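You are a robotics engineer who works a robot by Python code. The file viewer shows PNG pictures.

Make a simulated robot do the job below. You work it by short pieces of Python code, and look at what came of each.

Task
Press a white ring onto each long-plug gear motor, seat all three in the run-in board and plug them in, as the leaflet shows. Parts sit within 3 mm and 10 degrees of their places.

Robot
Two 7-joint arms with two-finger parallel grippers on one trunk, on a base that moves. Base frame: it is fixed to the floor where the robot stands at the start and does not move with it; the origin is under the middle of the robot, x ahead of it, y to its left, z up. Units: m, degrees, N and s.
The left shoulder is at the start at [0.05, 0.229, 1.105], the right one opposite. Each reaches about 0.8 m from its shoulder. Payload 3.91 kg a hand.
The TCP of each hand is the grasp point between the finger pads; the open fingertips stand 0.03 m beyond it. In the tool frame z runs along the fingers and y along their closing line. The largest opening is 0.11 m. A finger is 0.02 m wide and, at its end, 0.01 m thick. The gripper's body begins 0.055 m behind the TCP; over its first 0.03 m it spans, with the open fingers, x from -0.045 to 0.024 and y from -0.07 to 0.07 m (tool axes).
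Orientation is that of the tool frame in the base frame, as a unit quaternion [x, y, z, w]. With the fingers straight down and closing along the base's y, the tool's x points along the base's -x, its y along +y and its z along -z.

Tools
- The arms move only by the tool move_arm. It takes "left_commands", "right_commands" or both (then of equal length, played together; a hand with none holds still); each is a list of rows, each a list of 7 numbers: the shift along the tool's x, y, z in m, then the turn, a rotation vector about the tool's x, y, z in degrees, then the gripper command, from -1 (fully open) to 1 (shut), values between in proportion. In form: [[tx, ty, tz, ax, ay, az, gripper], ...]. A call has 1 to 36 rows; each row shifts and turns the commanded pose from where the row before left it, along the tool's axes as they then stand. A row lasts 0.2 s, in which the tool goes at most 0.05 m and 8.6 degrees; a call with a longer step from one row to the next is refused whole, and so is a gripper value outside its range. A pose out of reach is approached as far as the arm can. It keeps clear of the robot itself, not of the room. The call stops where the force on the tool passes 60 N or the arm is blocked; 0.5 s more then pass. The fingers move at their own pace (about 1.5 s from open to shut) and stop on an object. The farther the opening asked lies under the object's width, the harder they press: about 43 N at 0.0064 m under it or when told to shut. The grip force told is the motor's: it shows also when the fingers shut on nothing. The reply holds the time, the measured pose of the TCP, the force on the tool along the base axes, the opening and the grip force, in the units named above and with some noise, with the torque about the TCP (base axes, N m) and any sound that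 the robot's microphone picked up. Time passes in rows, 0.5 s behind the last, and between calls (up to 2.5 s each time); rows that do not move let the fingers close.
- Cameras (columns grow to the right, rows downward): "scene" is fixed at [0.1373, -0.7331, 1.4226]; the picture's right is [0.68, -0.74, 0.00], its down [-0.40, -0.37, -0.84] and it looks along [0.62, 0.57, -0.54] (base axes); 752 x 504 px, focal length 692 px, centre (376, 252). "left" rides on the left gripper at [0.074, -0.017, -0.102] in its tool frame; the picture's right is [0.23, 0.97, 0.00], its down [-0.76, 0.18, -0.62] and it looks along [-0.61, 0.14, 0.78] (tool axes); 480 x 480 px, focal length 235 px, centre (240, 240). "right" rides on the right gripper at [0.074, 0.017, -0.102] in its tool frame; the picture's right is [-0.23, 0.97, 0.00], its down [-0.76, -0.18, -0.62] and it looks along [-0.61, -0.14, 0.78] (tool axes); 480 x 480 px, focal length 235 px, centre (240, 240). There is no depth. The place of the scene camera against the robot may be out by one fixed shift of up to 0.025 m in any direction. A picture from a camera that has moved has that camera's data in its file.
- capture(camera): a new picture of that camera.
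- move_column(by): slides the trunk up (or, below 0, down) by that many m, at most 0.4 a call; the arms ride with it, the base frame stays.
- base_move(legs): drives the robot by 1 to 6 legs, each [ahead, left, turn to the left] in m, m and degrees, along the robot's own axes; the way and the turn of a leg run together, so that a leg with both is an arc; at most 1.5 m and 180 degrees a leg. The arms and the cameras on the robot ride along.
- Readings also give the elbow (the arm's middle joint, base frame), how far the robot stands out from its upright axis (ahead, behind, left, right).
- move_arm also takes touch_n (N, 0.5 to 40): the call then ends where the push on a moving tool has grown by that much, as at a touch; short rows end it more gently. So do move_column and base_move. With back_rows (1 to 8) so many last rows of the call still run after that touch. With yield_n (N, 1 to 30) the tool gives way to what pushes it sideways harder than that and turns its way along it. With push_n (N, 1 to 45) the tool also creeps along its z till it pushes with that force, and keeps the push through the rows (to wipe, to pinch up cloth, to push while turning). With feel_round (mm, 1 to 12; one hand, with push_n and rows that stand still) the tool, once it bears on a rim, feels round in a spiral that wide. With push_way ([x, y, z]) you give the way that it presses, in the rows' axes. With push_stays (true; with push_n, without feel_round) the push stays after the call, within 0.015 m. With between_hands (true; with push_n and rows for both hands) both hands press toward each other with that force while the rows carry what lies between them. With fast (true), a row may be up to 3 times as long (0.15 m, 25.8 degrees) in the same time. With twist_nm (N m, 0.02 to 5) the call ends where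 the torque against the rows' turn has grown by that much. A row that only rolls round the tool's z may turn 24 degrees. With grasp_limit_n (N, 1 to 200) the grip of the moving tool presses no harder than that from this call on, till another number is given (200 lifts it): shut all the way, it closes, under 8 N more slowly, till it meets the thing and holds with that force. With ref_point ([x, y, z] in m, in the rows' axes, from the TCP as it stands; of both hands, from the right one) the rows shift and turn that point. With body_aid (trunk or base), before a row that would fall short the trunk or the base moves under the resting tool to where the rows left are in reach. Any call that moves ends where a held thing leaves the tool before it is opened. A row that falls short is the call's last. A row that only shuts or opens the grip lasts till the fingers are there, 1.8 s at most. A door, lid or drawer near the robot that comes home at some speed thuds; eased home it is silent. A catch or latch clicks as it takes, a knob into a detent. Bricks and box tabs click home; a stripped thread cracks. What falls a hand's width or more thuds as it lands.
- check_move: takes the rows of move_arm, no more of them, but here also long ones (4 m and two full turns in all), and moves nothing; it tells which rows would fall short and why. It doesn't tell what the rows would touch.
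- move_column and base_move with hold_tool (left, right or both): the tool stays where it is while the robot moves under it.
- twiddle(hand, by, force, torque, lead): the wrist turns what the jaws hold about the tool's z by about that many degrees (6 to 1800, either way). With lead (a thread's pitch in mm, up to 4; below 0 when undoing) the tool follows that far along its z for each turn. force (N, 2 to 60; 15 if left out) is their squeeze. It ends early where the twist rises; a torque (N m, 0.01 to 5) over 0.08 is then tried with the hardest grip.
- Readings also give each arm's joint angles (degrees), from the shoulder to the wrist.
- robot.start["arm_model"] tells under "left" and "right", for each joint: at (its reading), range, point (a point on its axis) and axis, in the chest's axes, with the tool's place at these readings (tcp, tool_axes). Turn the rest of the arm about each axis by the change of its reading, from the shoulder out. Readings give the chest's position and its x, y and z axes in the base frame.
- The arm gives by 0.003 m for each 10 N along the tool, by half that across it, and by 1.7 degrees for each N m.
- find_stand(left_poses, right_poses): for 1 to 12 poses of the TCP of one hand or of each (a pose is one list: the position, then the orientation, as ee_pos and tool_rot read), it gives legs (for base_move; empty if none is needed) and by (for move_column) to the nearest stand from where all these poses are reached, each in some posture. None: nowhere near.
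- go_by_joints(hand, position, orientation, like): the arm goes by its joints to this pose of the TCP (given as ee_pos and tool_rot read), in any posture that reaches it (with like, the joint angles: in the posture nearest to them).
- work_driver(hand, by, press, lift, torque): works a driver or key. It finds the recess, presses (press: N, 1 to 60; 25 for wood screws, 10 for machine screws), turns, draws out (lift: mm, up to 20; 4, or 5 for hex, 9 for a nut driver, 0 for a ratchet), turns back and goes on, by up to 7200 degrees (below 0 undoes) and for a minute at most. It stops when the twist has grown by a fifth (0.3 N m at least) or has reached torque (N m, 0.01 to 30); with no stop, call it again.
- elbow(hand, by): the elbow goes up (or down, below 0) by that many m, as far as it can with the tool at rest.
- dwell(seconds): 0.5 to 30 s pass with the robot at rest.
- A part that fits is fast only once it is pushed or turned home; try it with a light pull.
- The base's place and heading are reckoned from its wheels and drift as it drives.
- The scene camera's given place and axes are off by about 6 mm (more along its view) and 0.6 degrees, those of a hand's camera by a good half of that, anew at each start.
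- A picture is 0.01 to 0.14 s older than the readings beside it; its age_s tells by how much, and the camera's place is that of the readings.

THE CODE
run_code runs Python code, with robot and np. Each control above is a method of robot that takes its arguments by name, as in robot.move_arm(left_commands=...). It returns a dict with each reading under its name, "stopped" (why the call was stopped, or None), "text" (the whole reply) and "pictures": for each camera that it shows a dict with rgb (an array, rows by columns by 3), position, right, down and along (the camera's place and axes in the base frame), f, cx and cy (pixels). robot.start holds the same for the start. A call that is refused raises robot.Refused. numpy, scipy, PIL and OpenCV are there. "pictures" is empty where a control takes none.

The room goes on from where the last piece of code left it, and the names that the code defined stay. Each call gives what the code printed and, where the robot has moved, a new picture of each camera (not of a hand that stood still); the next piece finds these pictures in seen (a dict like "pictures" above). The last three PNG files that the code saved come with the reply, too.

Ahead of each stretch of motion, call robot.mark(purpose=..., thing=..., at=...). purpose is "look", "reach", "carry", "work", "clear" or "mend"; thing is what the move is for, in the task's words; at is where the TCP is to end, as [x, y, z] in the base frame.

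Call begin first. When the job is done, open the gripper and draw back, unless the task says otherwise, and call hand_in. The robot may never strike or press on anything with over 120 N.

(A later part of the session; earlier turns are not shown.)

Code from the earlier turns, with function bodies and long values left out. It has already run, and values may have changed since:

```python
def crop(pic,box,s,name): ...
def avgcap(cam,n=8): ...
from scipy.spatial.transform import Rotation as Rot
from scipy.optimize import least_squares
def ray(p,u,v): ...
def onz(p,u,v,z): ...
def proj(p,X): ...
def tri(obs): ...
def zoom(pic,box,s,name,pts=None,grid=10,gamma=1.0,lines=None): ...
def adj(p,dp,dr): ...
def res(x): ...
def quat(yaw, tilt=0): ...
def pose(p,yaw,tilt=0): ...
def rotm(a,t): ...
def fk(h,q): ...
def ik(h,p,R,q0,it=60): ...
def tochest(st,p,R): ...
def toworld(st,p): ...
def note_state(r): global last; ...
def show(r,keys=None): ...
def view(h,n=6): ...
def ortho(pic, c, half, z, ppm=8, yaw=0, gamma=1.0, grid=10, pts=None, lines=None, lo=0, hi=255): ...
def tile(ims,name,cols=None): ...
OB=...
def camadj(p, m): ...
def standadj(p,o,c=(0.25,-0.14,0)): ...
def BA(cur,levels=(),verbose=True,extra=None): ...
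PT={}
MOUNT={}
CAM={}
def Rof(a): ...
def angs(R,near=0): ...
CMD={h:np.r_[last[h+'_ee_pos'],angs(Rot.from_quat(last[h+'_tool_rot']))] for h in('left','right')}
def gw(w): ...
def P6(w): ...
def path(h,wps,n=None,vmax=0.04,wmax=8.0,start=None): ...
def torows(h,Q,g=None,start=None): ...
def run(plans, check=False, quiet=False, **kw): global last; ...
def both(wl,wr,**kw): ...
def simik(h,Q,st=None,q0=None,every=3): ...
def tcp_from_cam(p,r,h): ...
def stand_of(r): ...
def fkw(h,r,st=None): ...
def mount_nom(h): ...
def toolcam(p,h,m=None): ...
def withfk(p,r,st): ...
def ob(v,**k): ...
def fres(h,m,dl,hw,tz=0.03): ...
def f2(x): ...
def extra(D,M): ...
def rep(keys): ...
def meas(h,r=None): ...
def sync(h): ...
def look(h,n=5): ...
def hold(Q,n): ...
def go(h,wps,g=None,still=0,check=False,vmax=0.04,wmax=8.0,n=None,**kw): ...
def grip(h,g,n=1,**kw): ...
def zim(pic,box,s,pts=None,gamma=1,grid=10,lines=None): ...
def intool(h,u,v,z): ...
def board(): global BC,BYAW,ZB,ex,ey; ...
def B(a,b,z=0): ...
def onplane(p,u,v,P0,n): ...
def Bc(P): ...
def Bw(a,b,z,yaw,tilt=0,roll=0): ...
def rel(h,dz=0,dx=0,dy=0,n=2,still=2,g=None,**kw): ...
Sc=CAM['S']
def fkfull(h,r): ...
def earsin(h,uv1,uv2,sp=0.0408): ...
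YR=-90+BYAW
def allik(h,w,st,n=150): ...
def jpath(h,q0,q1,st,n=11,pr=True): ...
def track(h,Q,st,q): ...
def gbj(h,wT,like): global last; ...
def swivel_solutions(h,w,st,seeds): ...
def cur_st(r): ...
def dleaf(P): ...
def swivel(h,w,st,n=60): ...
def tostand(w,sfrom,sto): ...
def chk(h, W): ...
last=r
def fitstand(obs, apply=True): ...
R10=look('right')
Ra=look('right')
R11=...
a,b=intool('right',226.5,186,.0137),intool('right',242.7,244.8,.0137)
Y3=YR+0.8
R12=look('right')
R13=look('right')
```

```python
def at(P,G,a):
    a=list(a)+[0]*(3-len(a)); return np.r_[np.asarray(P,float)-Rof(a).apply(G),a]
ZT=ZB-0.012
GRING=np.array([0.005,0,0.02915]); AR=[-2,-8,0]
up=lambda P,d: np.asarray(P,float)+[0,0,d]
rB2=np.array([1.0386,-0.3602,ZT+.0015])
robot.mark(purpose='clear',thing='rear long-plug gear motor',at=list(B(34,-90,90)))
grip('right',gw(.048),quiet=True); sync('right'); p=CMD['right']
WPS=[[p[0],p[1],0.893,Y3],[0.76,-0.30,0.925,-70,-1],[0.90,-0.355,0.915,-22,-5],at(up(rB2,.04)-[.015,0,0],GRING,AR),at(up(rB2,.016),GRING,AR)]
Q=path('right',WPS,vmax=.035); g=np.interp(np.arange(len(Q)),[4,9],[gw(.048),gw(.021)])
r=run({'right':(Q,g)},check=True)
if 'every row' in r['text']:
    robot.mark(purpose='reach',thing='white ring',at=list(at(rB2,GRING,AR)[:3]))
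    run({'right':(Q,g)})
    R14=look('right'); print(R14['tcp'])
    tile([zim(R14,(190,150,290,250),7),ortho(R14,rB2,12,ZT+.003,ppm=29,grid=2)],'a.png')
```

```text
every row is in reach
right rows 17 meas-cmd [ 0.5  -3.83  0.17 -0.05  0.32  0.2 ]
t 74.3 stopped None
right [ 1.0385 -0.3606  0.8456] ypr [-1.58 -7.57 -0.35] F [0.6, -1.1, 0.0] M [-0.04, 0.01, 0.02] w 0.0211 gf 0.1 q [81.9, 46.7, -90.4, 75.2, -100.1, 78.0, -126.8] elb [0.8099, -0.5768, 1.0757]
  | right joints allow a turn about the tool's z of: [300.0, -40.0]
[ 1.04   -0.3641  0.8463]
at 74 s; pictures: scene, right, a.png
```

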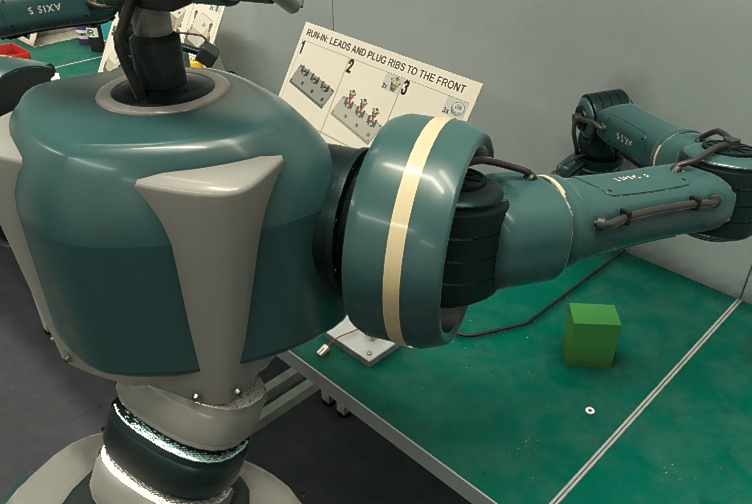

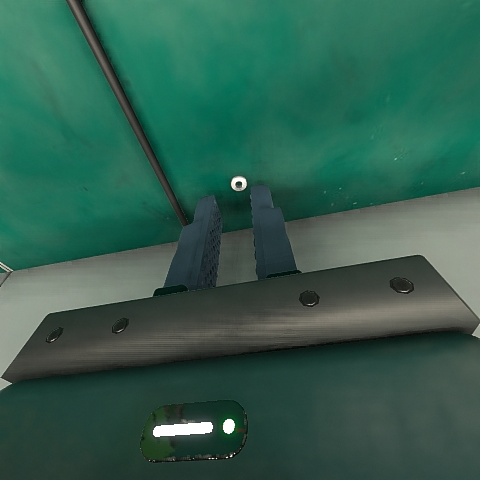

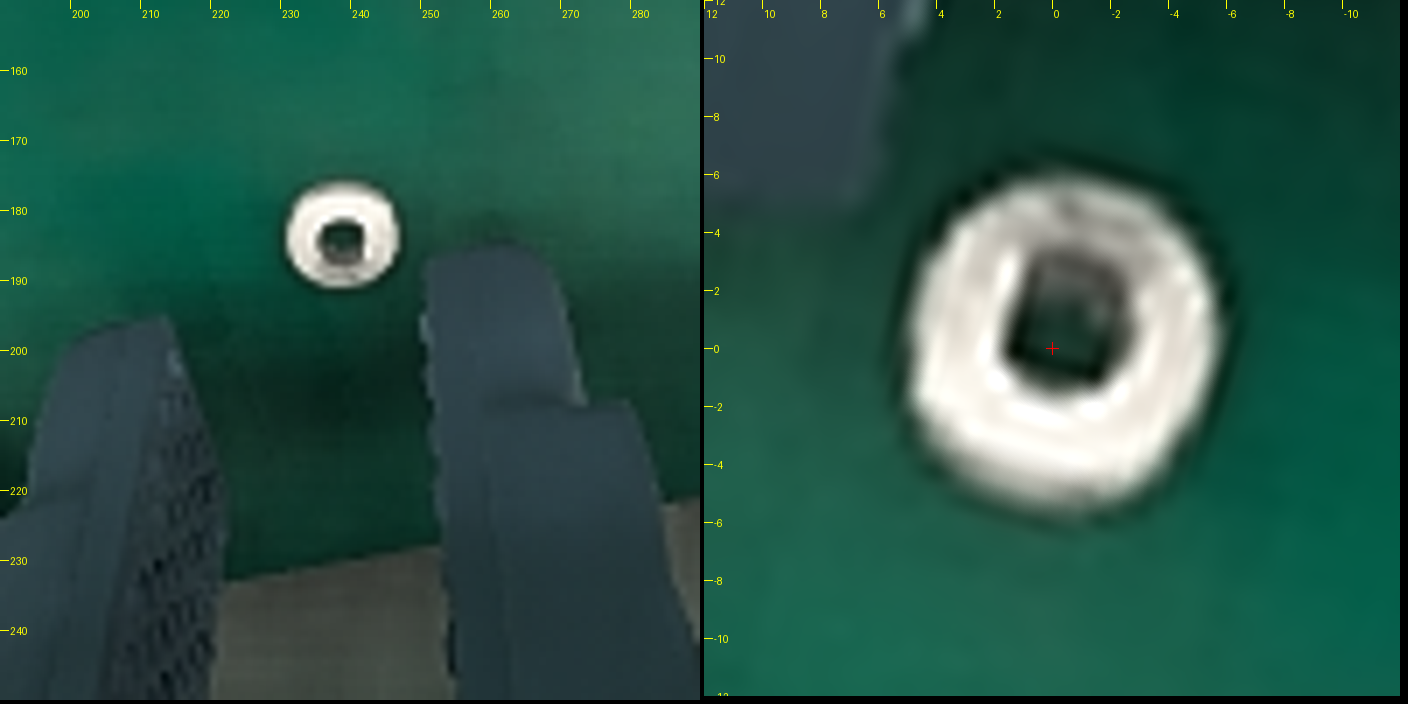

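```python
tile([zim(R14,(0,250,50,300),14)],'a.png')
print(R14['position'],onz(R14,11,270,ZT))
for g in(0,.005,.01,.02,.04):
    o,d=ray(Sc,741,294); P=o+d*(1.0745+g-o[0])/d[0]; print(g,P,proj(R14,np.array([[P[0],P[1],z] for z in(.79,.81,.83)])).round(1).tolist())
```

```text
[ 0.9561 -0.3416  0.9349] [ 1.0696 -0.5851  0.7991]
0 [ 1.0745 -0.5843  0.8059] [[22.7, 265.1], [9.1, 282.8], [-6.5, 303.0]]
0.005 [ 1.0795 -0.5835  0.8028] [[28.1, 268.0], [15.0, 285.6], [0.1, 305.7]]
0.01 [ 1.0845 -0.5827  0.7996] [[33.3, 270.8], [20.8, 288.3], [6.5, 308.2]]
0.02 [ 1.0945 -0.5811  0.7933] [[43.3, 276.2], [31.7, 293.5], [18.6, 313.1]]
0.04 [ 1.1145 -0.5779  0.7806] [[61.6, 286.0], [51.8, 303.0], [40.7, 322.0]]
at 74 s; pictures: a.png
```

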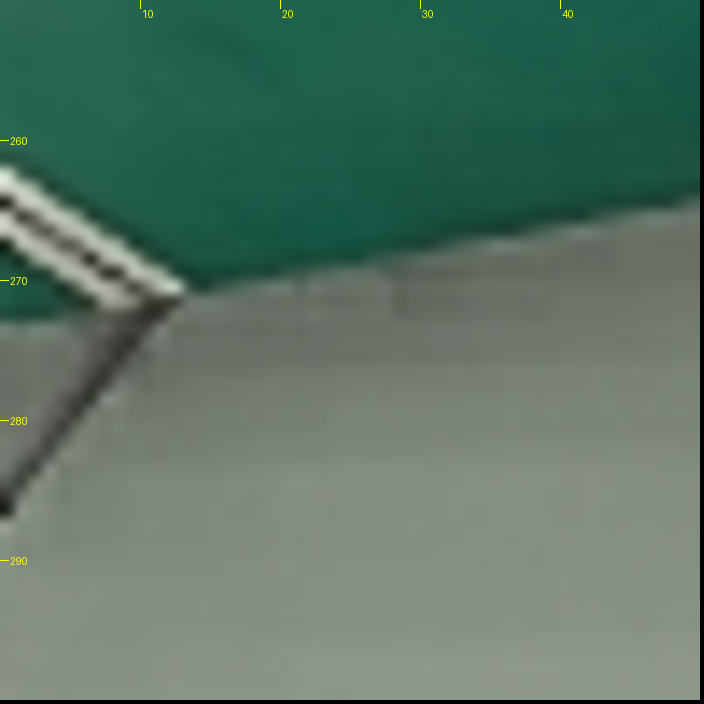

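```python
E=np.array([onz(R14,u,v,ZT) for u,v in[(50,264.3),(222,232.9),(252,227.7),(289,221.6),(478,187.5)]]); print(E)
wl=np.polyfit(E[:,1],E[:,0],1); print(wl)
def wallgap(w):
    R=Rof(w[3:]); P=w[:3]+R.apply([[-.045,.02,-.055],[-.045,-.02,-.055],[-.024,.07,-.055],[-.024,-.07,-.055],[-.05,0,-.19],[-.01,0,.03]]); return (np.polyval(wl,P[:,1])-P[:,0])*1000
rB2=np.array([1.0395,-0.3607,ZT+.0015])
for t in(-8,-9,-10): print(t,wallgap(at(rB2,GRING,[-2,t,0])))
sync('right'); print(wallgap(CMD['right']))
```

```text
[[ 1.0732 -0.5457  0.7991]
 [ 1.0808 -0.3862  0.7991]
 [ 1.0822 -0.3617  0.7991]
 [ 1.0843 -0.3327  0.7991]
 [ 1.0908 -0.2008  0.7991]]
[0.0514 1.101 ]
-8 [ 5.4841  4.8262 27.1266 24.8241 19.0085 28.0118]
-9 [ 7.0675  6.4096 28.6558 26.3533 22.9379 28.0359]
-10 [ 8.6619  8.0041 30.1897 27.8872 26.8734 28.0645]
[ 5.3475  4.7438 26.9388 24.8259 18.1468 28.4009]
at 74 s; pictures: none, as the robot has not moved
```

```python
AR=[-2,-8.3,0]
go('right',[at(up(rB2,.008),GRING,AR),at(up(rB2,.003),GRING,AR),at(up(rB2,-.004),GRING,AR)],vmax=0.003,touch_n=3)
R15=look('right'); print(R15['tcp'],R15['tcp']+R15['Rt'].apply([.0097,0,.03]))
tc=toolcam(R15,'right',MOUNT['right'])
def circ(c,r,R=None,n=40):
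    t=np.linspace(0,2*np.pi,n); P=np.c_[r*np.cos(t),r*np.sin(t),0*t]; return np.asarray(c)+(P if R is None else R.apply(P))
want=R15['tcp']+R15['Rt'].apply(GRING)+[0,0,.0015]
tile([zim(R15,(195,165,275,235),10,lines=[proj(R15,circ(want,.005)),proj(R15,circ(want,.0025))])],'a.png')
```

```text
right rows 10 meas-cmd [-0.52  1.81  5.32  0.02 -0.02  0.29]
t 76.5 stopped stopped in row 9 (right hand): the force on the tool changed by as much as was asked; the commanded pose now lies on the row's line, as far along as the tool got
right [ 1.0389 -0.3557  0.832 ] ypr [-1.59 -8.26 -0.23] F [-0.4, -0.4, 1.3] M [0.02, -0.01, 0.02] w 0.0211 gf 0.1 q [80.5, 45.8, -90.9, 74.8, -101.4, 76.1, -125.9] elb [0.8118, -0.5702, 1.0683]
  | right joints allow a turn about the tool's z of: [300.0, -40.0]
  | stopped in row 9 (right hand): the force on the tool changed by as much as was asked; the commanded pose now lies on the row's line, as far along as the tool got
[ 1.0397 -0.3589  0.8315] [ 1.0345 -0.3589  0.8004]
at 76 s; pictures: scene, right, a.png
```

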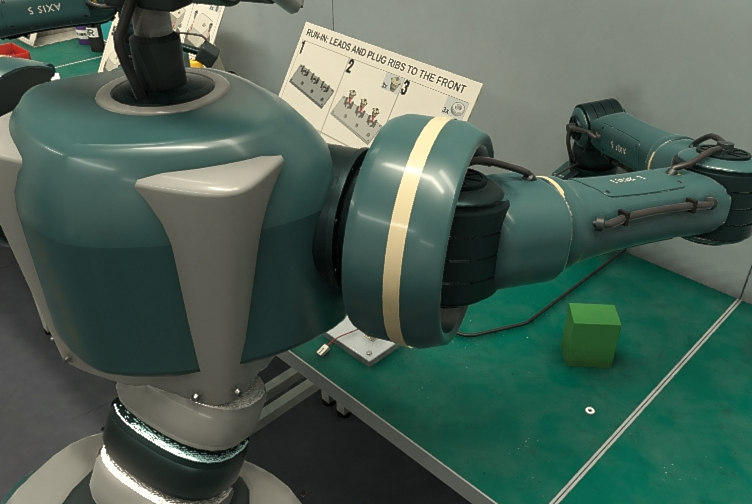

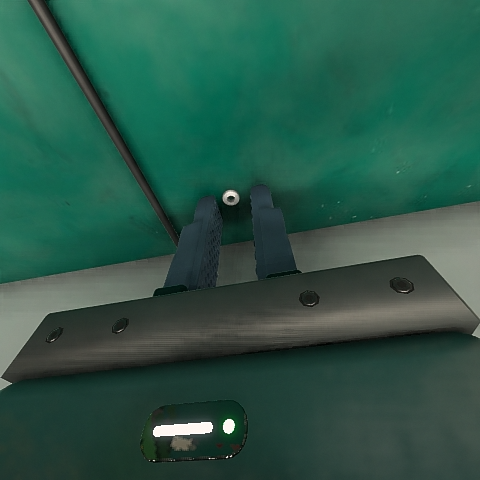

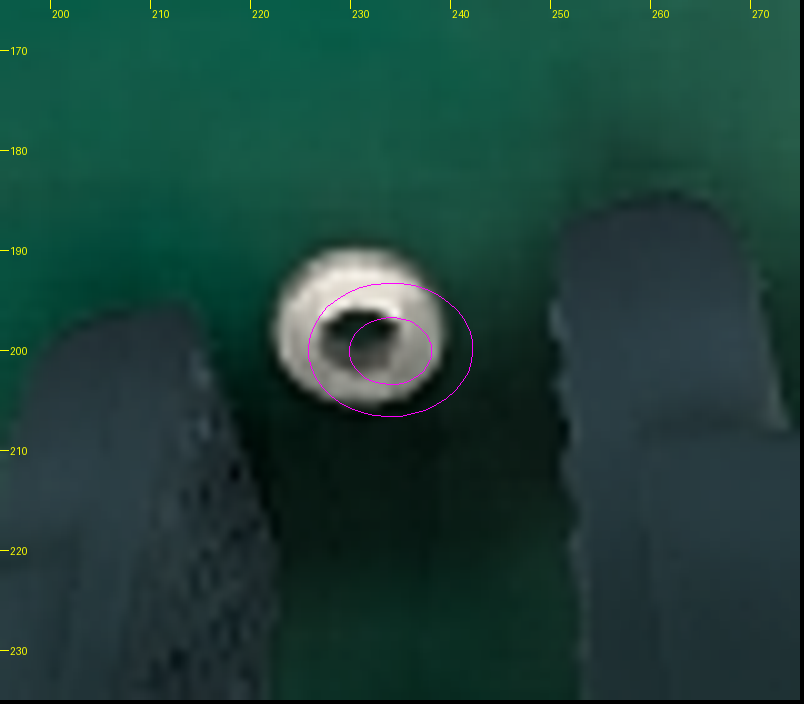

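```python
grip('right',1.0,grasp_limit_n=35)
R16=look('right'); print(R16['tcp'])
want=R16['tcp']+R16['Rt'].apply(GRING)+[0,0,.0015]
tile([zim(R16,(195,165,275,235),10,lines=[proj(R16,circ(want,.005)),proj(R16,circ(want,.0025))])],'a.png')
```

```text
right rows 1 meas-cmd [ 0.25 -0.5   0.06  0.01 -0.26 -0.32]
t 77.8 stopped None
right [ 1.0392 -0.3562  0.832 ] ypr [-1.73 -8.6   0.13] F [-0.5, -0.1, 0.9] M [-0.01, -0.03, 0.0] w 0.0089 gf 30.9 q [80.4, 46.1, -90.8, 75.1, -101.5, 75.7, -125.9] elb [0.8091, -0.5738, 1.0687]
  | right joints allow a turn about the tool's z of: [300.0, -40.0]
[ 1.04   -0.3594  0.8315]
at 78 s; pictures: scene, right, a.png
```

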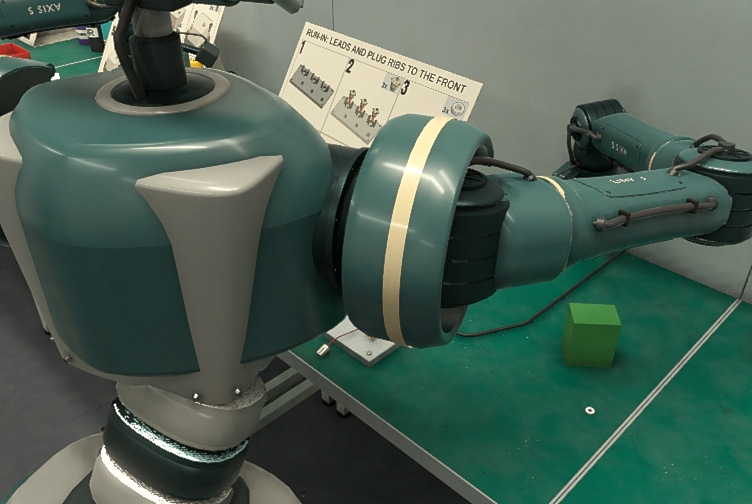

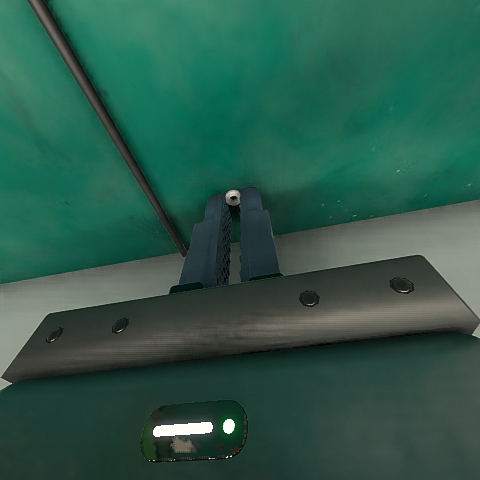

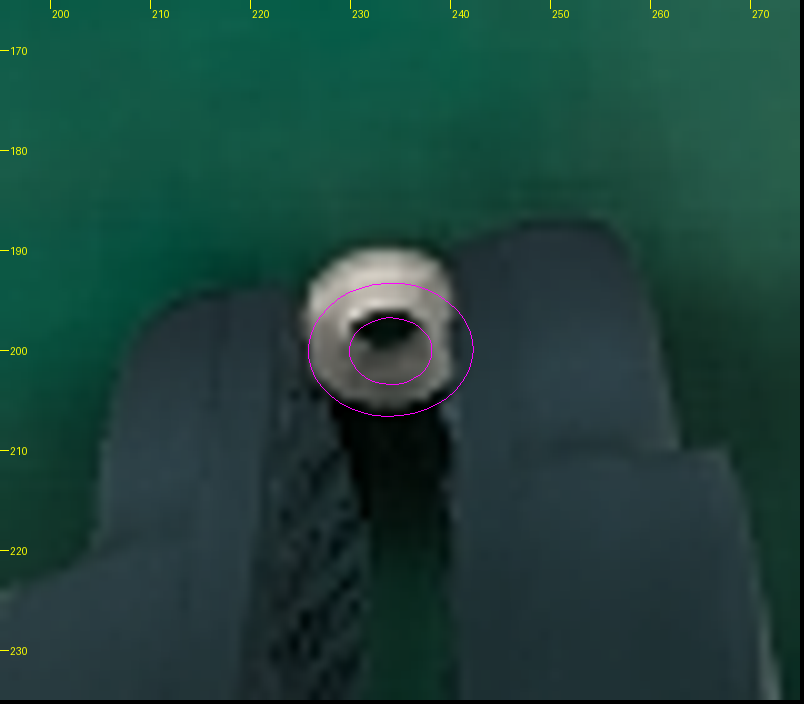

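```python
def ring_in_hand(c,u,v):
    corner=c['tcp']+c['Rt'].apply([.0097,0,.03]); P=onz(c,u,v,corner[2]+.003)-[0,0,.003]
    return c['Rt'].inv().apply(P-c['tcp'])   # centre of the ring's underside, tool frame
GB=ring_in_hand(R16,233.5,199.2); sync('right'); AG=[-2.5,CMD['right'][4],CMD['right'][5]]; print(GB,AG)
ZTIP=38.4
def shaft(y,dz=0,x=42.4): return B(x,y,ZTIP+dz)
p=CMD['right']
WPS=[p+[-.004,0,.015,0,0,0],[0.98,-0.36,0.895,*AG],[0.82,-0.32,0.915,*AG],at(shaft(-90,26)+[.008,-.008,0],GB,AG),at(shaft(-90,12),GB,AG)]
r=go('right',WPS,check=True,vmax=.035)
if 'every row' in r['text']:
    robot.mark(purpose='carry',thing='white ring',at=list(at(shaft(-90,-4),GB,AG)[:3]))
    go('right',WPS,vmax=.035)
    R17=look('right'); print(Bc(R17['tcp']+R17['Rt'].apply(GB)))
    tile([zim(R17,(180,130,290,225),10)],'a.png')
```

```text
[ 0.006  -0.0002  0.0306] [-2.5, np.float64(-8.573534147262537), np.float64(-0.029675681302032964)]
every row is in reach
right rows 14 meas-cmd [-2.17  3.65  0.54 -0.26  0.06  0.17]
t 81.2 stopped None
right [ 0.7269 -0.2326  0.893 ] ypr [-2.4  -8.72 -0.16] F [-1.0, -0.2, -0.4] M [-0.02, 0.03, 0.03] w 0.0089 gf 30.5 q [84.3, 32.7, -90.9, 130.5, -103.4, 94.7, -58.4] elb [0.8288, -0.5038, 1.0831]
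  | right joints allow a turn about the tool's z of: [230.0, -110.0]
[ 40.0384 -86.5392  50.9471]
at 81 s; pictures: scene, right, a.png
```

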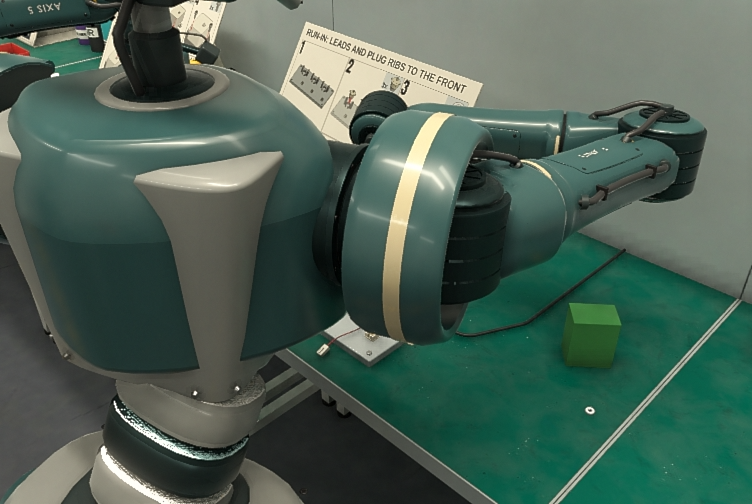

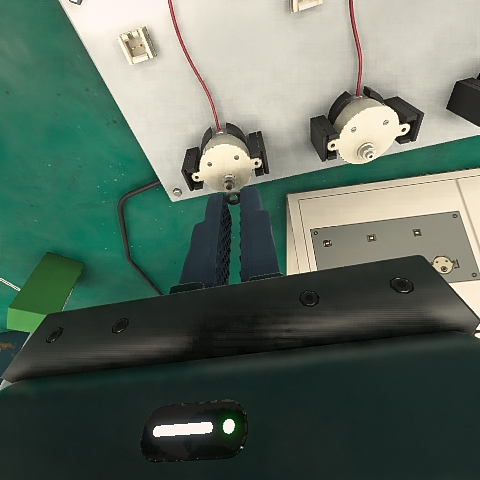

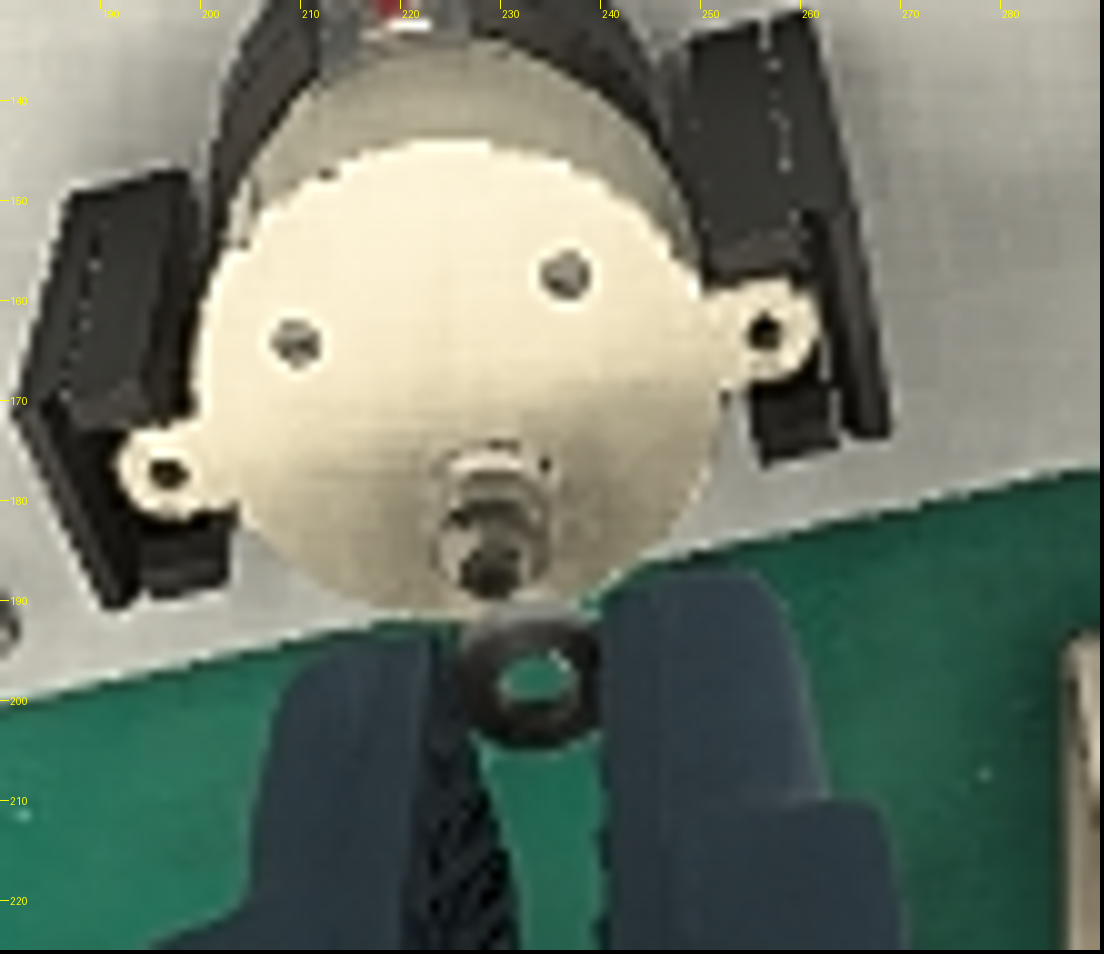

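```python
# motor model from the close view at the grasp (top plane z=0.8282)
c=CAM['R2']; pts={k:onz(c,*OB[k]['R2'],.8282) for k in('earF1','earF2','rivF1','rivF2')}; mc=(pts['earF1']+pts['earF2'])/2
u=(pts['earF2']-pts['earF1']); u/=np.linalg.norm(u); w_=np.cross(u,[0,0,1])
for k,P in list(pts.items())+[('tip',PT['tipF'])]: print(k,(np.array([(P-mc)@w_,(P-mc)@u,(P-mc)[2]])*1000).round(2))
MM={'eR':[0,-20.5,0],'eL':[0,20.5,0],'rR':[-6.9,-9,0],'rL':[-6.9,9,0],'tip':[8.0,0,8.4]}
def fitmotor(c,obs,y0,zs=0.0005,z0=30):
    def P(x,k): return B(x[0],x[1],x[2])+Rot.from_euler('z',BYAW+x[3],degrees=True).apply(np.array(MM[k])/1000)
    f=lambda x: np.r_[np.concatenate([(proj(c,P(x,k))-uv)/.25 for k,uv in obs.items()]),(x[2]-z0)/1000/zs]
    s=least_squares(f,[35,y0,z0,0]); print('motor',s.x.round(2),'res',(s.fun[:-1]*.25).round(2)); return P(s.x,'tip')
o={'eR':(196.6,177.2),'eL':(256.5,163),'rR':(209.6,164.2),'rL':(236.6,157.3)}
for zs in(1e-5,1):
    T=fitmotor(R17,o,-90,zs); print(Bc(T),proj(R17,T),'ring',Bc(R17['tcp']+R17['Rt'].apply(GB)))
tile([zim(R17,(212,170,252,210),22,gamma=.7,lines=[proj(R17,circ(T,.0025)),proj(R17,circ(R17['tcp']+R17['Rt'].apply(GB)+[0,0,.003],.005)),proj(R17,circ(R17['tcp']+R17['Rt'].apply(GB),.0025))]),zim(R17,(345,135,385,175),18)],'a.png')
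```

```text
earF1 [  0.  -20.5   0. ]
earF2 [ 0.  20.5  0. ]
rivF1 [-6.94 -9.03  0.  ]
rivF2 [-7.    8.95  0.  ]
tip [ 7.87 -0.07  8.33]
motor [ 33.58 -89.57  30.     0.27] res [-0.06  0.08  0.09 -0.08 -0.1  -0.1   0.07  0.12]
[ 41.5803 -89.5307  38.3999] [229.2853 187.562 ] ring [ 40.0384 -86.5392  50.9471]
motor [ 33.8  -89.64  29.57   0.26] res [ 0.02  0.03 -0.   -0.07 -0.05 -0.1   0.03  0.14]
[ 41.8047 -89.6002  37.9714] [229.2706 187.4894] ring [ 40.0384 -86.5392  50.9471]
at 81 s; pictures: a.png
```

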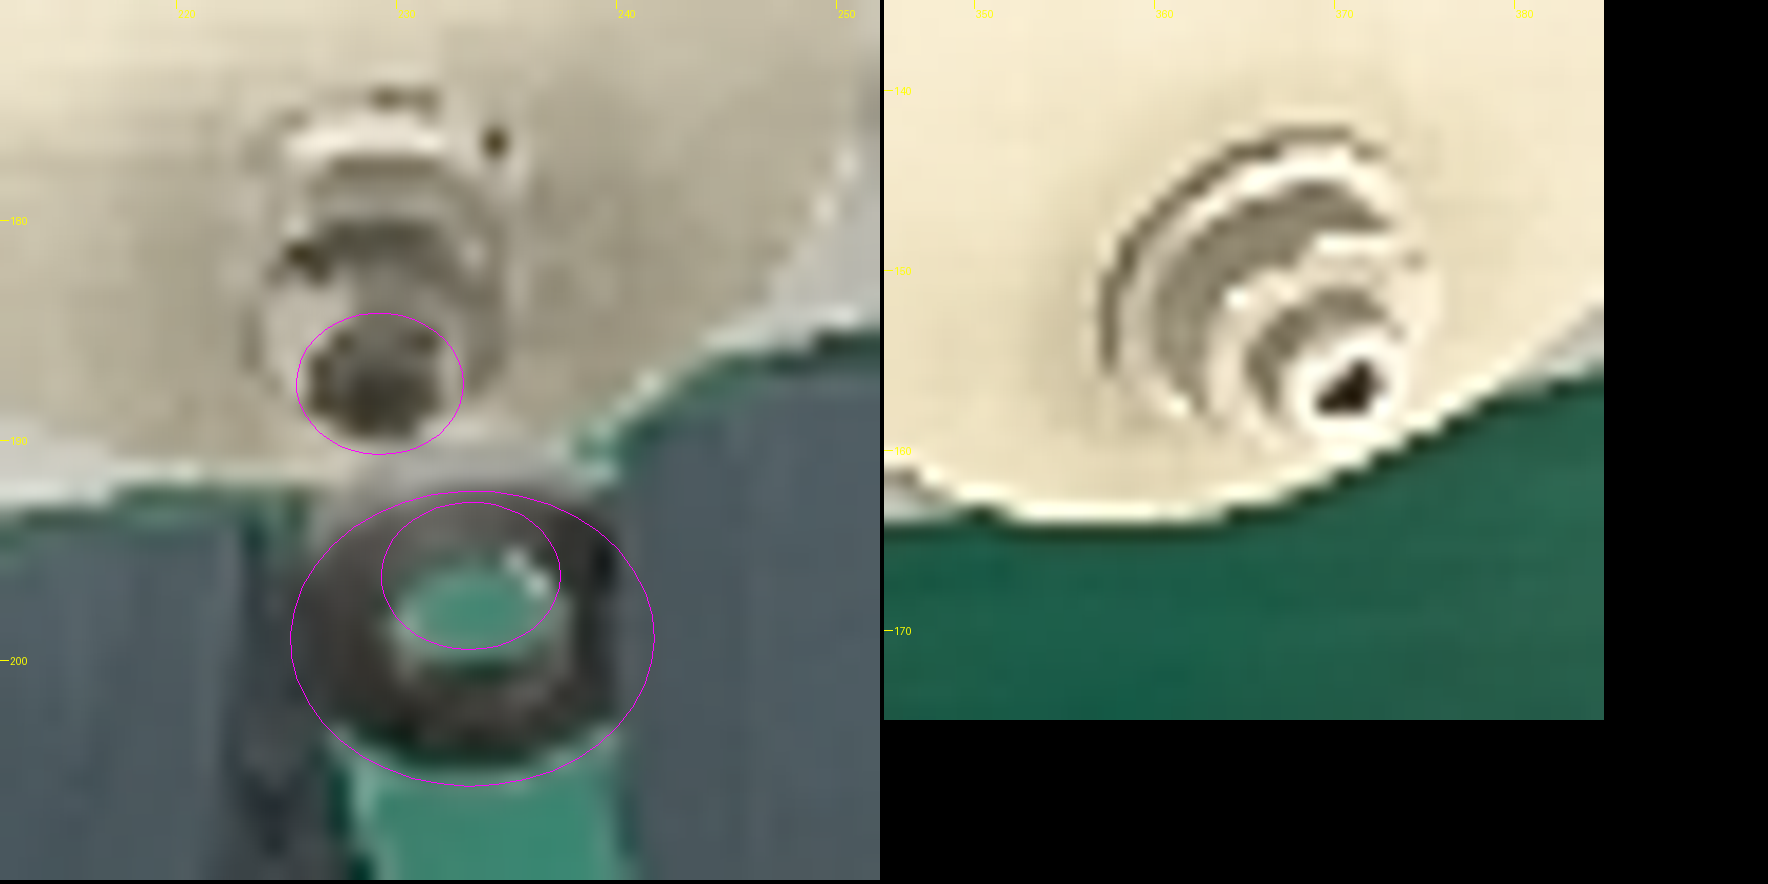

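```python
def syncp(h): CMD[h][:3]=meas(h)[:3]
def bmove(h,da,db,dz,n=None,still=0,**kw):
    d=ex*da/1000+ey*db/1000+[0,0,dz/1000]; n=n or max(2,int(np.ceil(np.linalg.norm(d)/.004)))
    return rel(h,d[2],d[0],d[1],n=n,still=still,**kw)
CMD['right'][3:]=(CMD['right'][3:]+meas('right')[3:])/2; syncp('right')
bmove('right',1.7,-3.0,-10.3)
R18=look('right'); print(Bc(R18['tcp']+R18['Rt'].apply(GB)))
def blob(c,uv,r=2.2,dark=True):
    # sub-pixel centre of a small dark spot
    g=np.asarray(c['rgb'],float).mean(2); u,v=uv
    for _ in range(6):
        x0,y0=int(u)-6,int(v)-6; a=g[y0:y0+13,x0:x0+13]; X,Y=np.meshgrid(np.arange(13)+x0+.5,np.arange(13)+y0+.5); d=np.hypot(X-u,Y-v)
        bg=np.median(a[(d>r+.3)&(d<r+1.5)]); w=np.clip(bg-a if dark else a-bg,0,None)*np.clip(r+1-d,0,1)
        u,v=(w*X).sum()/w.sum(),(w*Y).sum()/w.sum()
    return (u,v)
def motorobs(c,x,keys=('eR','eL','rR','rL')):
    return {k:blob(c,proj(c,B(*x[:3])+Rot.from_euler('z',BYAW+x[3],degrees=True).apply(np.array(MM[k])/1000)),2.2 if k[0]=='e' else 2.8) for k in keys}
o=motorobs(R18,[33.7,-89.6,29.8,.27]); print(o)
for zs in(1e-5,1):
    T=fitmotor(R18,o,-90,zs,29.8); print(Bc(T),'ring',Bc(R18['tcp']+R18['Rt'].apply(GB)))
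tile([zim(R18,(185,140,285,220),10,pts=list(o.values()),lines=[proj(R18,circ(T,.0025))])],'a.png')
```

```text
right rows 3 meas-cmd [ 2.05 -2.5  -1.46 -0.05 -0.08  0.09]
t 82.3 stopped None
right [ 0.7305 -0.239   0.8826] ypr [-2.41 -8.72 -0.05] F [0.4, -0.4, 0.4] M [0.01, 0.0, 0.02] w 0.0089 gf 30.9 q [83.1, 34.1, -92.3, 130.7, -105.7, 93.6, -59.4] elb [0.8271, -0.5108, 1.0765]
  | right joints allow a turn about the tool's z of: [240.0, -110.0]
[ 43.956  -91.9459  39.1877]
{'eR': (np.float64(200.45471783481204), np.float64(180.65880883331803)), 'eL': (np.float64(265.20281462056533), np.float64(165.52067018929975)), 'rR': (np.float64(214.58640242146478), np.float64(166.91630437424445)), 'rL': (np.float64(243.65562998947888), np.float64(159.85142389826242))}
motor [ 34.02 -90.07  29.8    0.33] res [-0.18  0.23  0.05  0.05 -0.15 -0.06  0.26 -0.15]
[ 42.0214 -90.0219  38.1998] ring [ 43.956  -91.9459  39.1877]
motor [ 34.47 -90.18  28.98   0.31] res [ 0.    0.13 -0.16  0.06 -0.03 -0.07  0.19 -0.11]
[ 42.4689 -90.1339  37.3794] ring [ 43.956  -91.9459  39.1877]
at 82 s; pictures: scene, right, a.png
```

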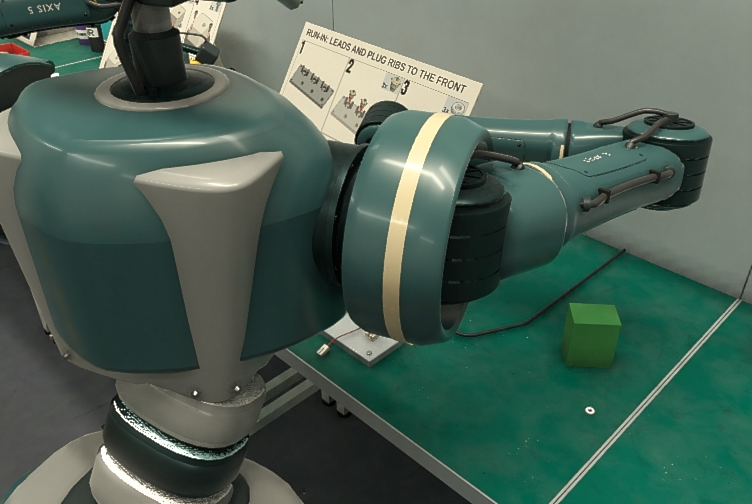

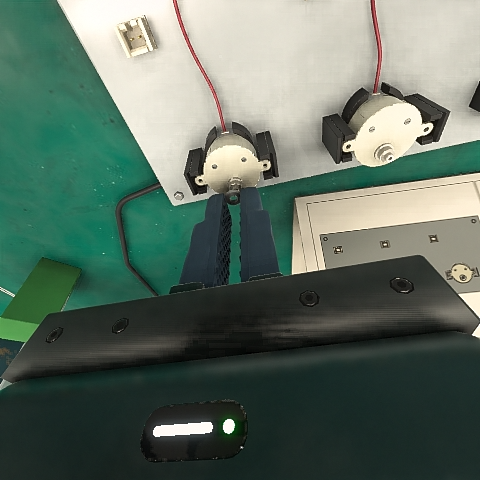

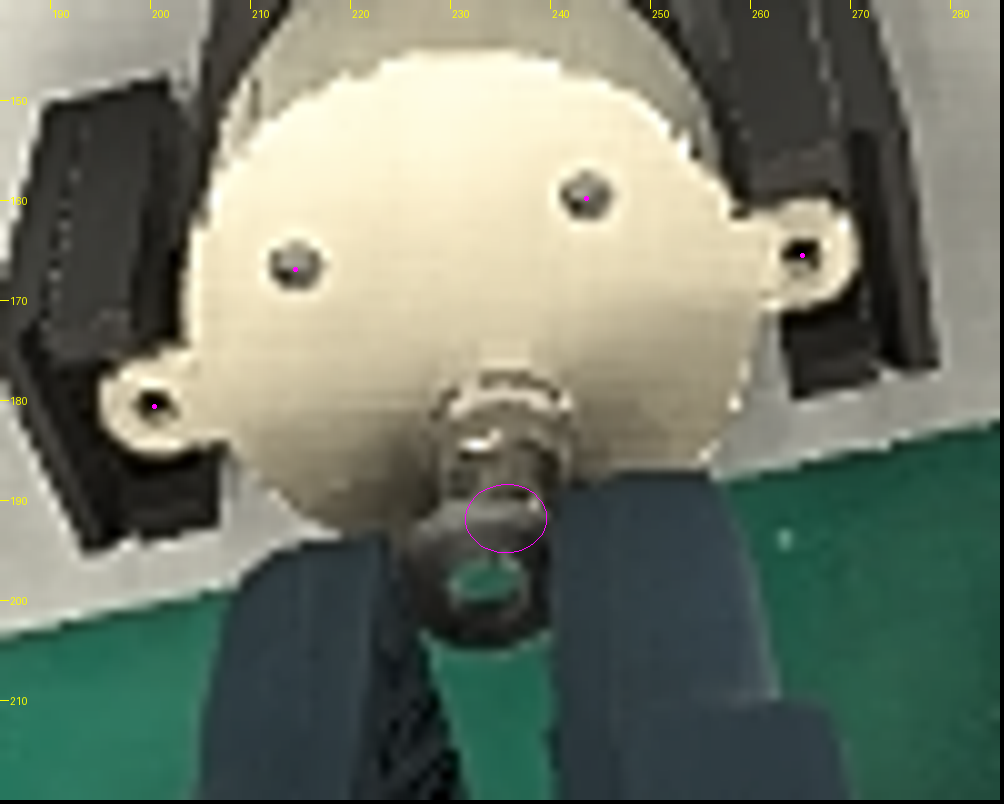

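```python
bmove('right',-1.8,2.2,0,n=2,still=1)
def ringcheck(y,x0,z0=29.5,name='a.png'):
    c=look('right'); o=motorobs(c,x0); T=fitmotor(c,o,y,0.0004,z0); Rg=c['tcp']+c['Rt'].apply(GB)
    print('tip',Bc(T),'ring',Bc(Rg),'tip-ring',Bc(T)-Bc(Rg))
    tile([zim(c,(185,140,285,220),10,gamma=.8,pts=list(o.values()),lines=[proj(c,circ(T,.0025))])],name); return c,Bc(T)-Bc(Rg)
R19,d=ringcheck(-90,[34,-90,29.5,.3])
```

```text
right rows 3 meas-cmd [ 2.01 -2.14 -1.31  0.01 -0.13 -0.05]
t 83.4 stopped None
right [ 0.7274 -0.2352  0.8805] ypr [-2.3  -8.6   0.06] F [-0.7, -0.4, -1.0] M [-0.02, 0.0, 0.0] w 0.0089 gf 30.7 q [83.0, 33.5, -92.2, 130.6, -105.8, 93.7, -59.0] elb [0.8249, -0.5095, 1.0772]
  | right joints allow a turn about the tool's z of: [240.0, -110.0]
motor [ 34.81 -89.55  29.44   0.23] res [-0.05 -0.03  0.05 -0.02 -0.02  0.08  0.02 -0.01]
tip [ 42.8101 -89.5205  37.8364] ring [ 42.1299 -89.3182  39.3282] tip-ring [ 0.6802 -0.2022 -1.4918]
at 83 s; pictures: scene, a.png
```

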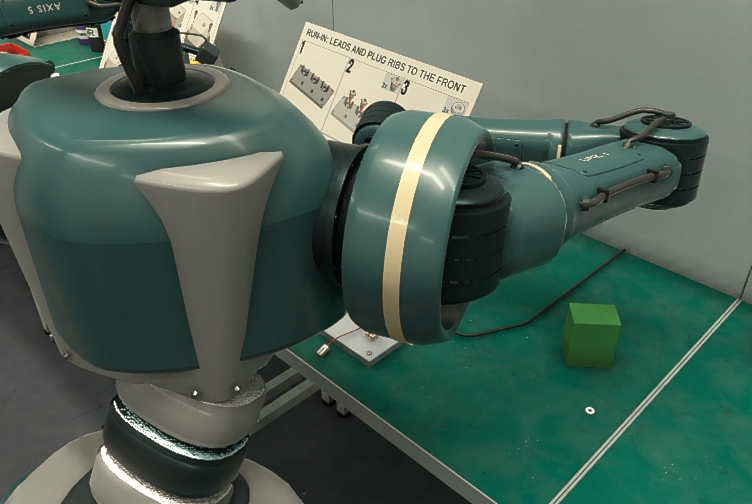

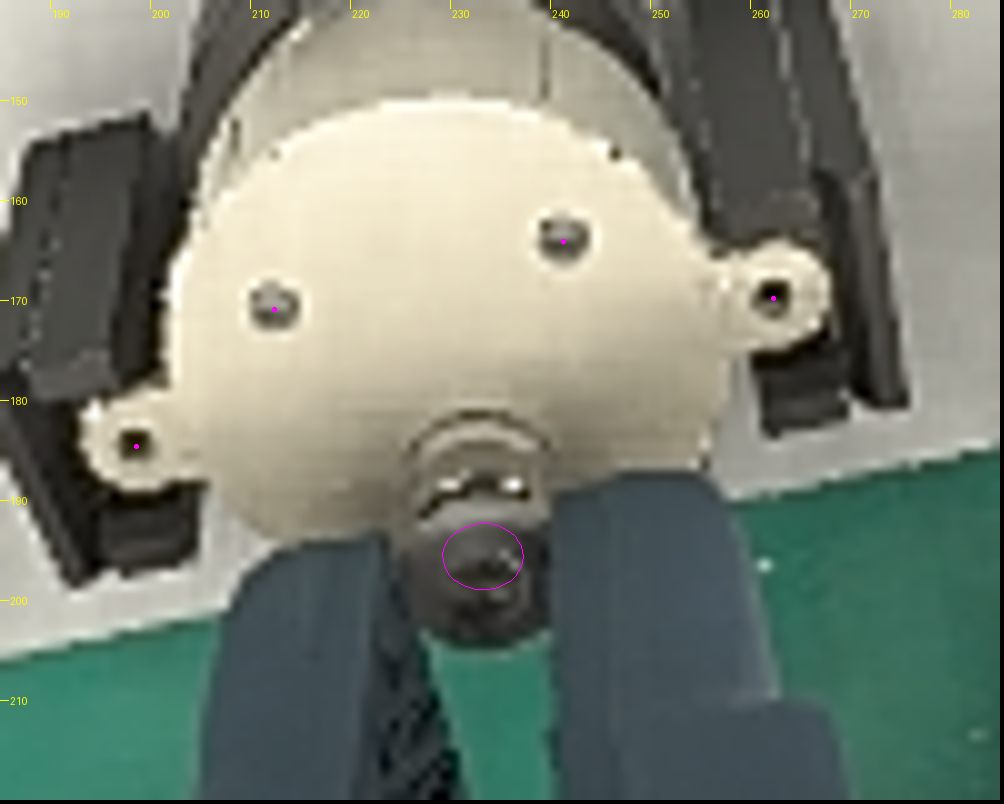

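```python
robot.mark(purpose='work',thing='white ring',at=list(R19['tcp']-[0,0,.006]))
a=CMD['right'].copy(); d1=ex*.0005-ey*.0002
Q=np.array([a+np.r_[d1,0,0,0]+[0,0,-z/1000,0,0,0] for z in(0.7,2,3.5,5,6.5,8,9.5,11)])
run({'right':(Q,None)},touch_n=6)
R20,d=ringcheck(-90,[34.8,-89.5,29.5,.3])
```

```text
right rows 8 meas-cmd [ 2.09 -2.33  5.47  0.03 -0.19  0.11]
t 85.2 stopped stopped in row 7 (right hand): the force on the tool changed by as much as was asked; the commanded pose now lies on the row's line, as far along as the tool got
right [ 0.7287 -0.2364  0.8776] ypr [-2.19 -8.72  0.05] F [0.3, -0.7, -0.1] M [-0.03, -0.01, -0.01] w 0.009 gf 31.0 q [82.6, 33.5, -92.7, 130.4, -106.5, 93.5, -59.1] elb [0.8273, -0.5081, 1.0741]
  | right joints allow a turn about the tool's z of: [240.0, -110.0]
  | heard: snap
  | stopped in row 7 (right hand): the force on the tool changed by as much as was asked; the commanded pose now lies on the row's line, as far along as the tool got
motor [ 35.18 -89.83  29.44   0.44] res [ 0.12  0.    0.02  0.03 -0.24 -0.03  0.11 -0.  ]
tip [ 43.177  -89.7705  37.8413] ring [ 42.7502 -89.7954  35.1088] tip-ring [0.4267 0.0248 2.7325]
at 85 s; pictures: scene, right, a.png
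```

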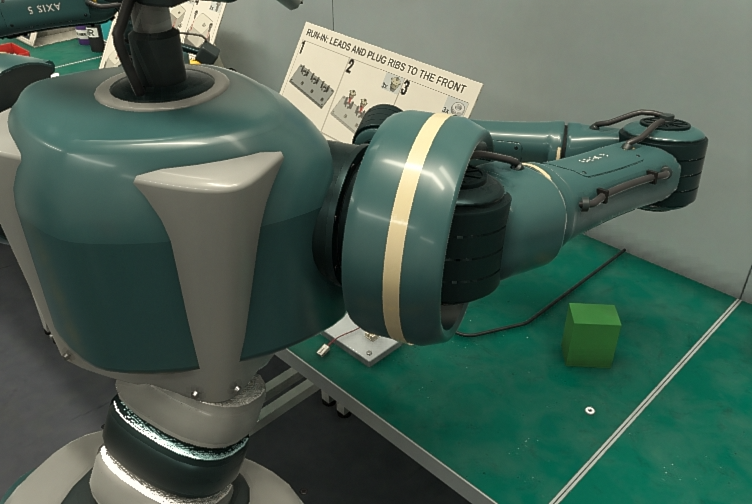

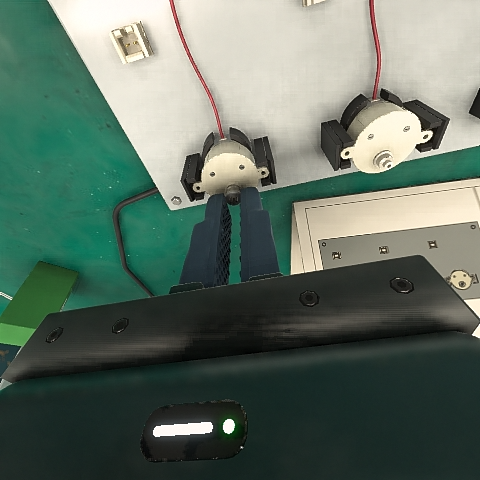

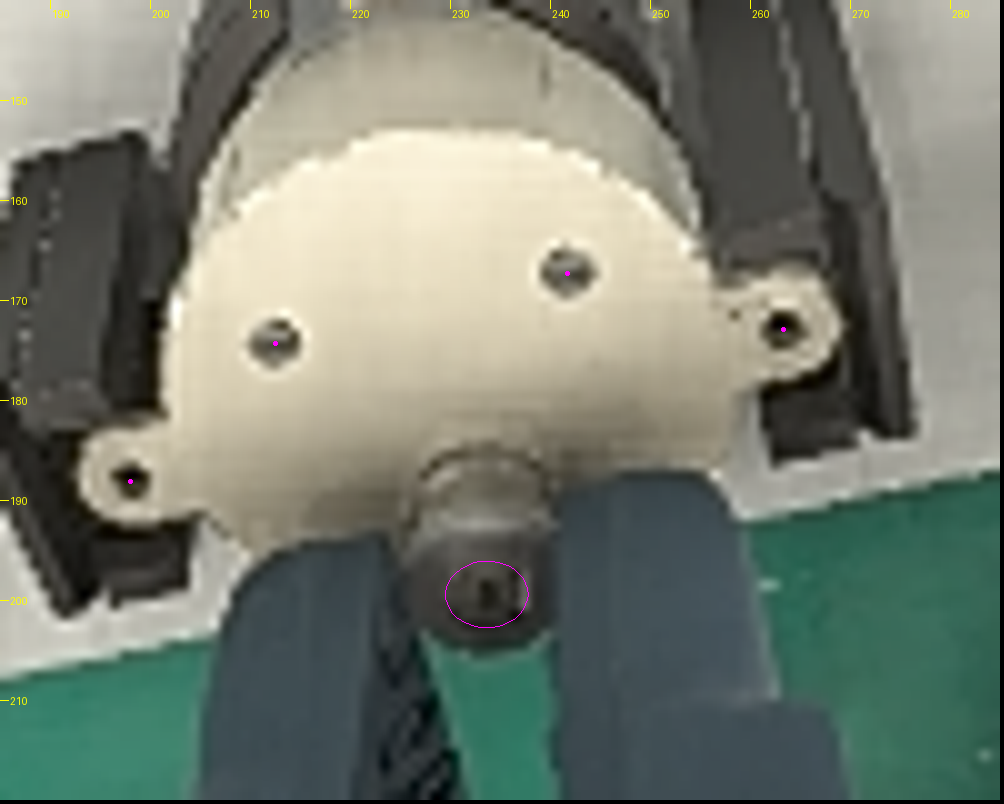

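```python
CMD['right'][3:]=AG
bmove('right',0,0,-12,n=5,touch_n=15)
CMD['right'][3:]=AG
R21,d=ringcheck(-90,[35.1,-89.8,29.5,.4])
```

```text
right rows 5 meas-cmd [ 0.03  0.14  6.84 -0.08 -0.11  0.17]
t 87.2 stopped stopped in row 5 (right hand): the force on the tool changed by as much as was asked; the commanded pose now lies on the row's line, as far along as the tool got
right [ 0.7286 -0.2369  0.8726] ypr [-2.3  -8.72  0.06] F [-0.9, -0.9, 1.8] M [0.02, 0.01, 0.01] w 0.009 gf 31.6 q [82.0, 33.5, -93.2, 130.2, -107.4, 93.1, -59.2] elb [0.8274, -0.5085, 1.0723]
  | right joints allow a turn about the tool's z of: [240.0, -110.0]
  | stopped in row 5 (right hand): the force on the tool changed by as much as was asked; the commanded pose now lies on the row's line, as far along as the tool got
motor [ 35.14 -89.59  29.32   0.19] res [-0.02  0.09  0.12  0.13 -0.07 -0.02 -0.02 -0.16]
tip [ 43.1388 -89.5593  37.7218] ring [ 42.7454 -89.6438  29.946 ] tip-ring [0.3934 0.0845 7.7758]
at 87 s; pictures: scene, right, a.png
```

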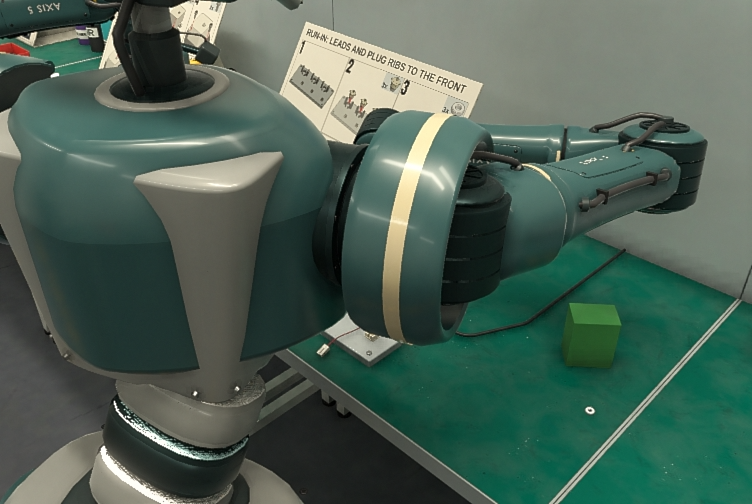

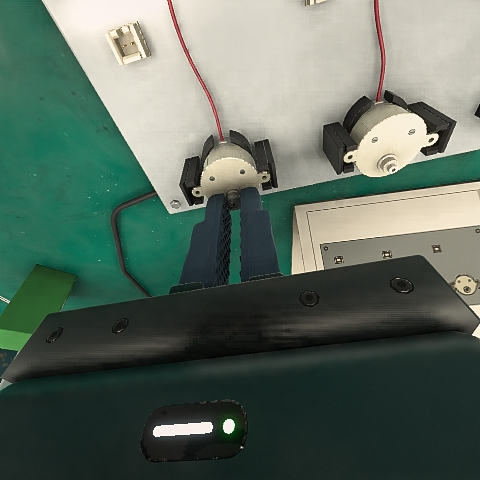

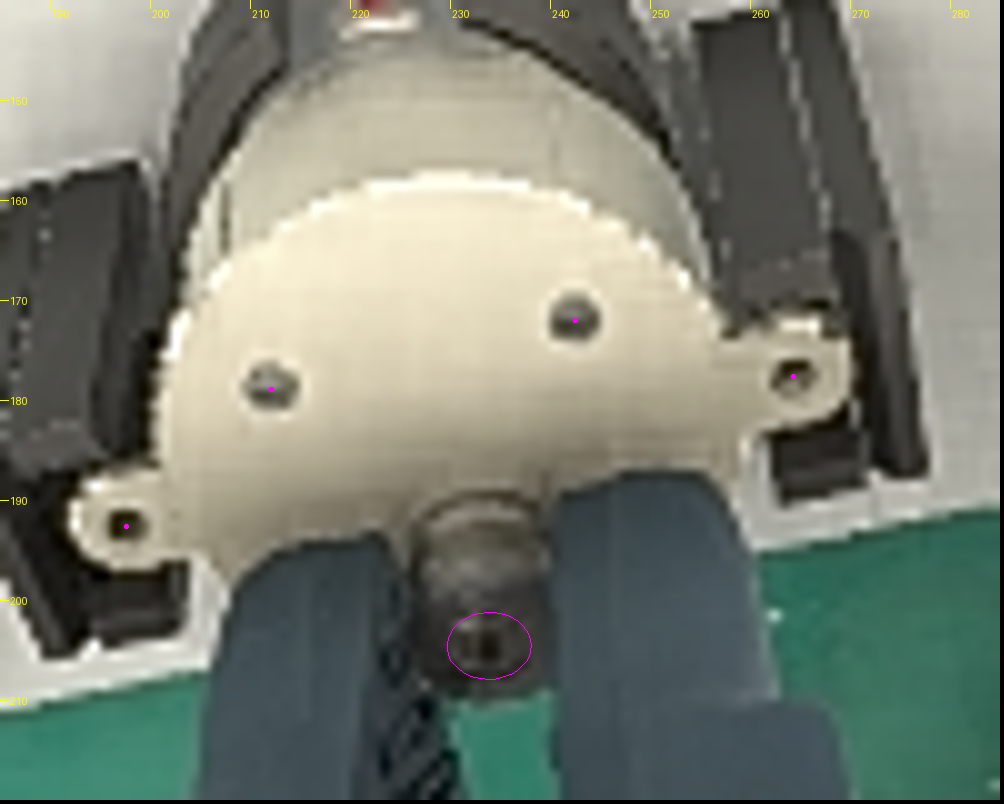

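```python
bmove('right',0,0,4,n=2,still=1)
R22=look('right',3); o=motorobs(R22,[35.1,-89.6,32,.2]); T=fitmotor(R22,o,-90,1,32); print(Bc(T),Bc(R22['tcp']+R22['Rt'].apply(GB)))
tile([zim(R21,(185,140,285,220),7,gamma=.8),zim(R22,(185,140,285,220),7,gamma=.8)],'a.png')
```

```text
right rows 3 meas-cmd [-0.13  0.5  -0.8  -0.09  0.18 -0.14]
t 88.2 stopped None
right [ 0.7278 -0.2371  0.875 ] ypr [-2.2  -8.37  0.28] F [-0.4, -0.3, 0.5] M [0.0, -0.03, -0.01] w 0.009 gf 31.5 q [82.2, 33.7, -92.7, 130.3, -106.8, 93.0, -59.4] elb [0.8277, -0.5092, 1.0717]
  | right joints allow a turn about the tool's z of: [240.0, -110.0]
motor [ 35.03 -89.11  32.22   0.71] res [ 0.07  0.08  0.    0.06 -0.06 -0.12 -0.01 -0.01]
[ 43.0333 -89.0084  40.6152] [ 42.4279 -88.9834  33.1494]
at 88 s; pictures: scene, a.png
```

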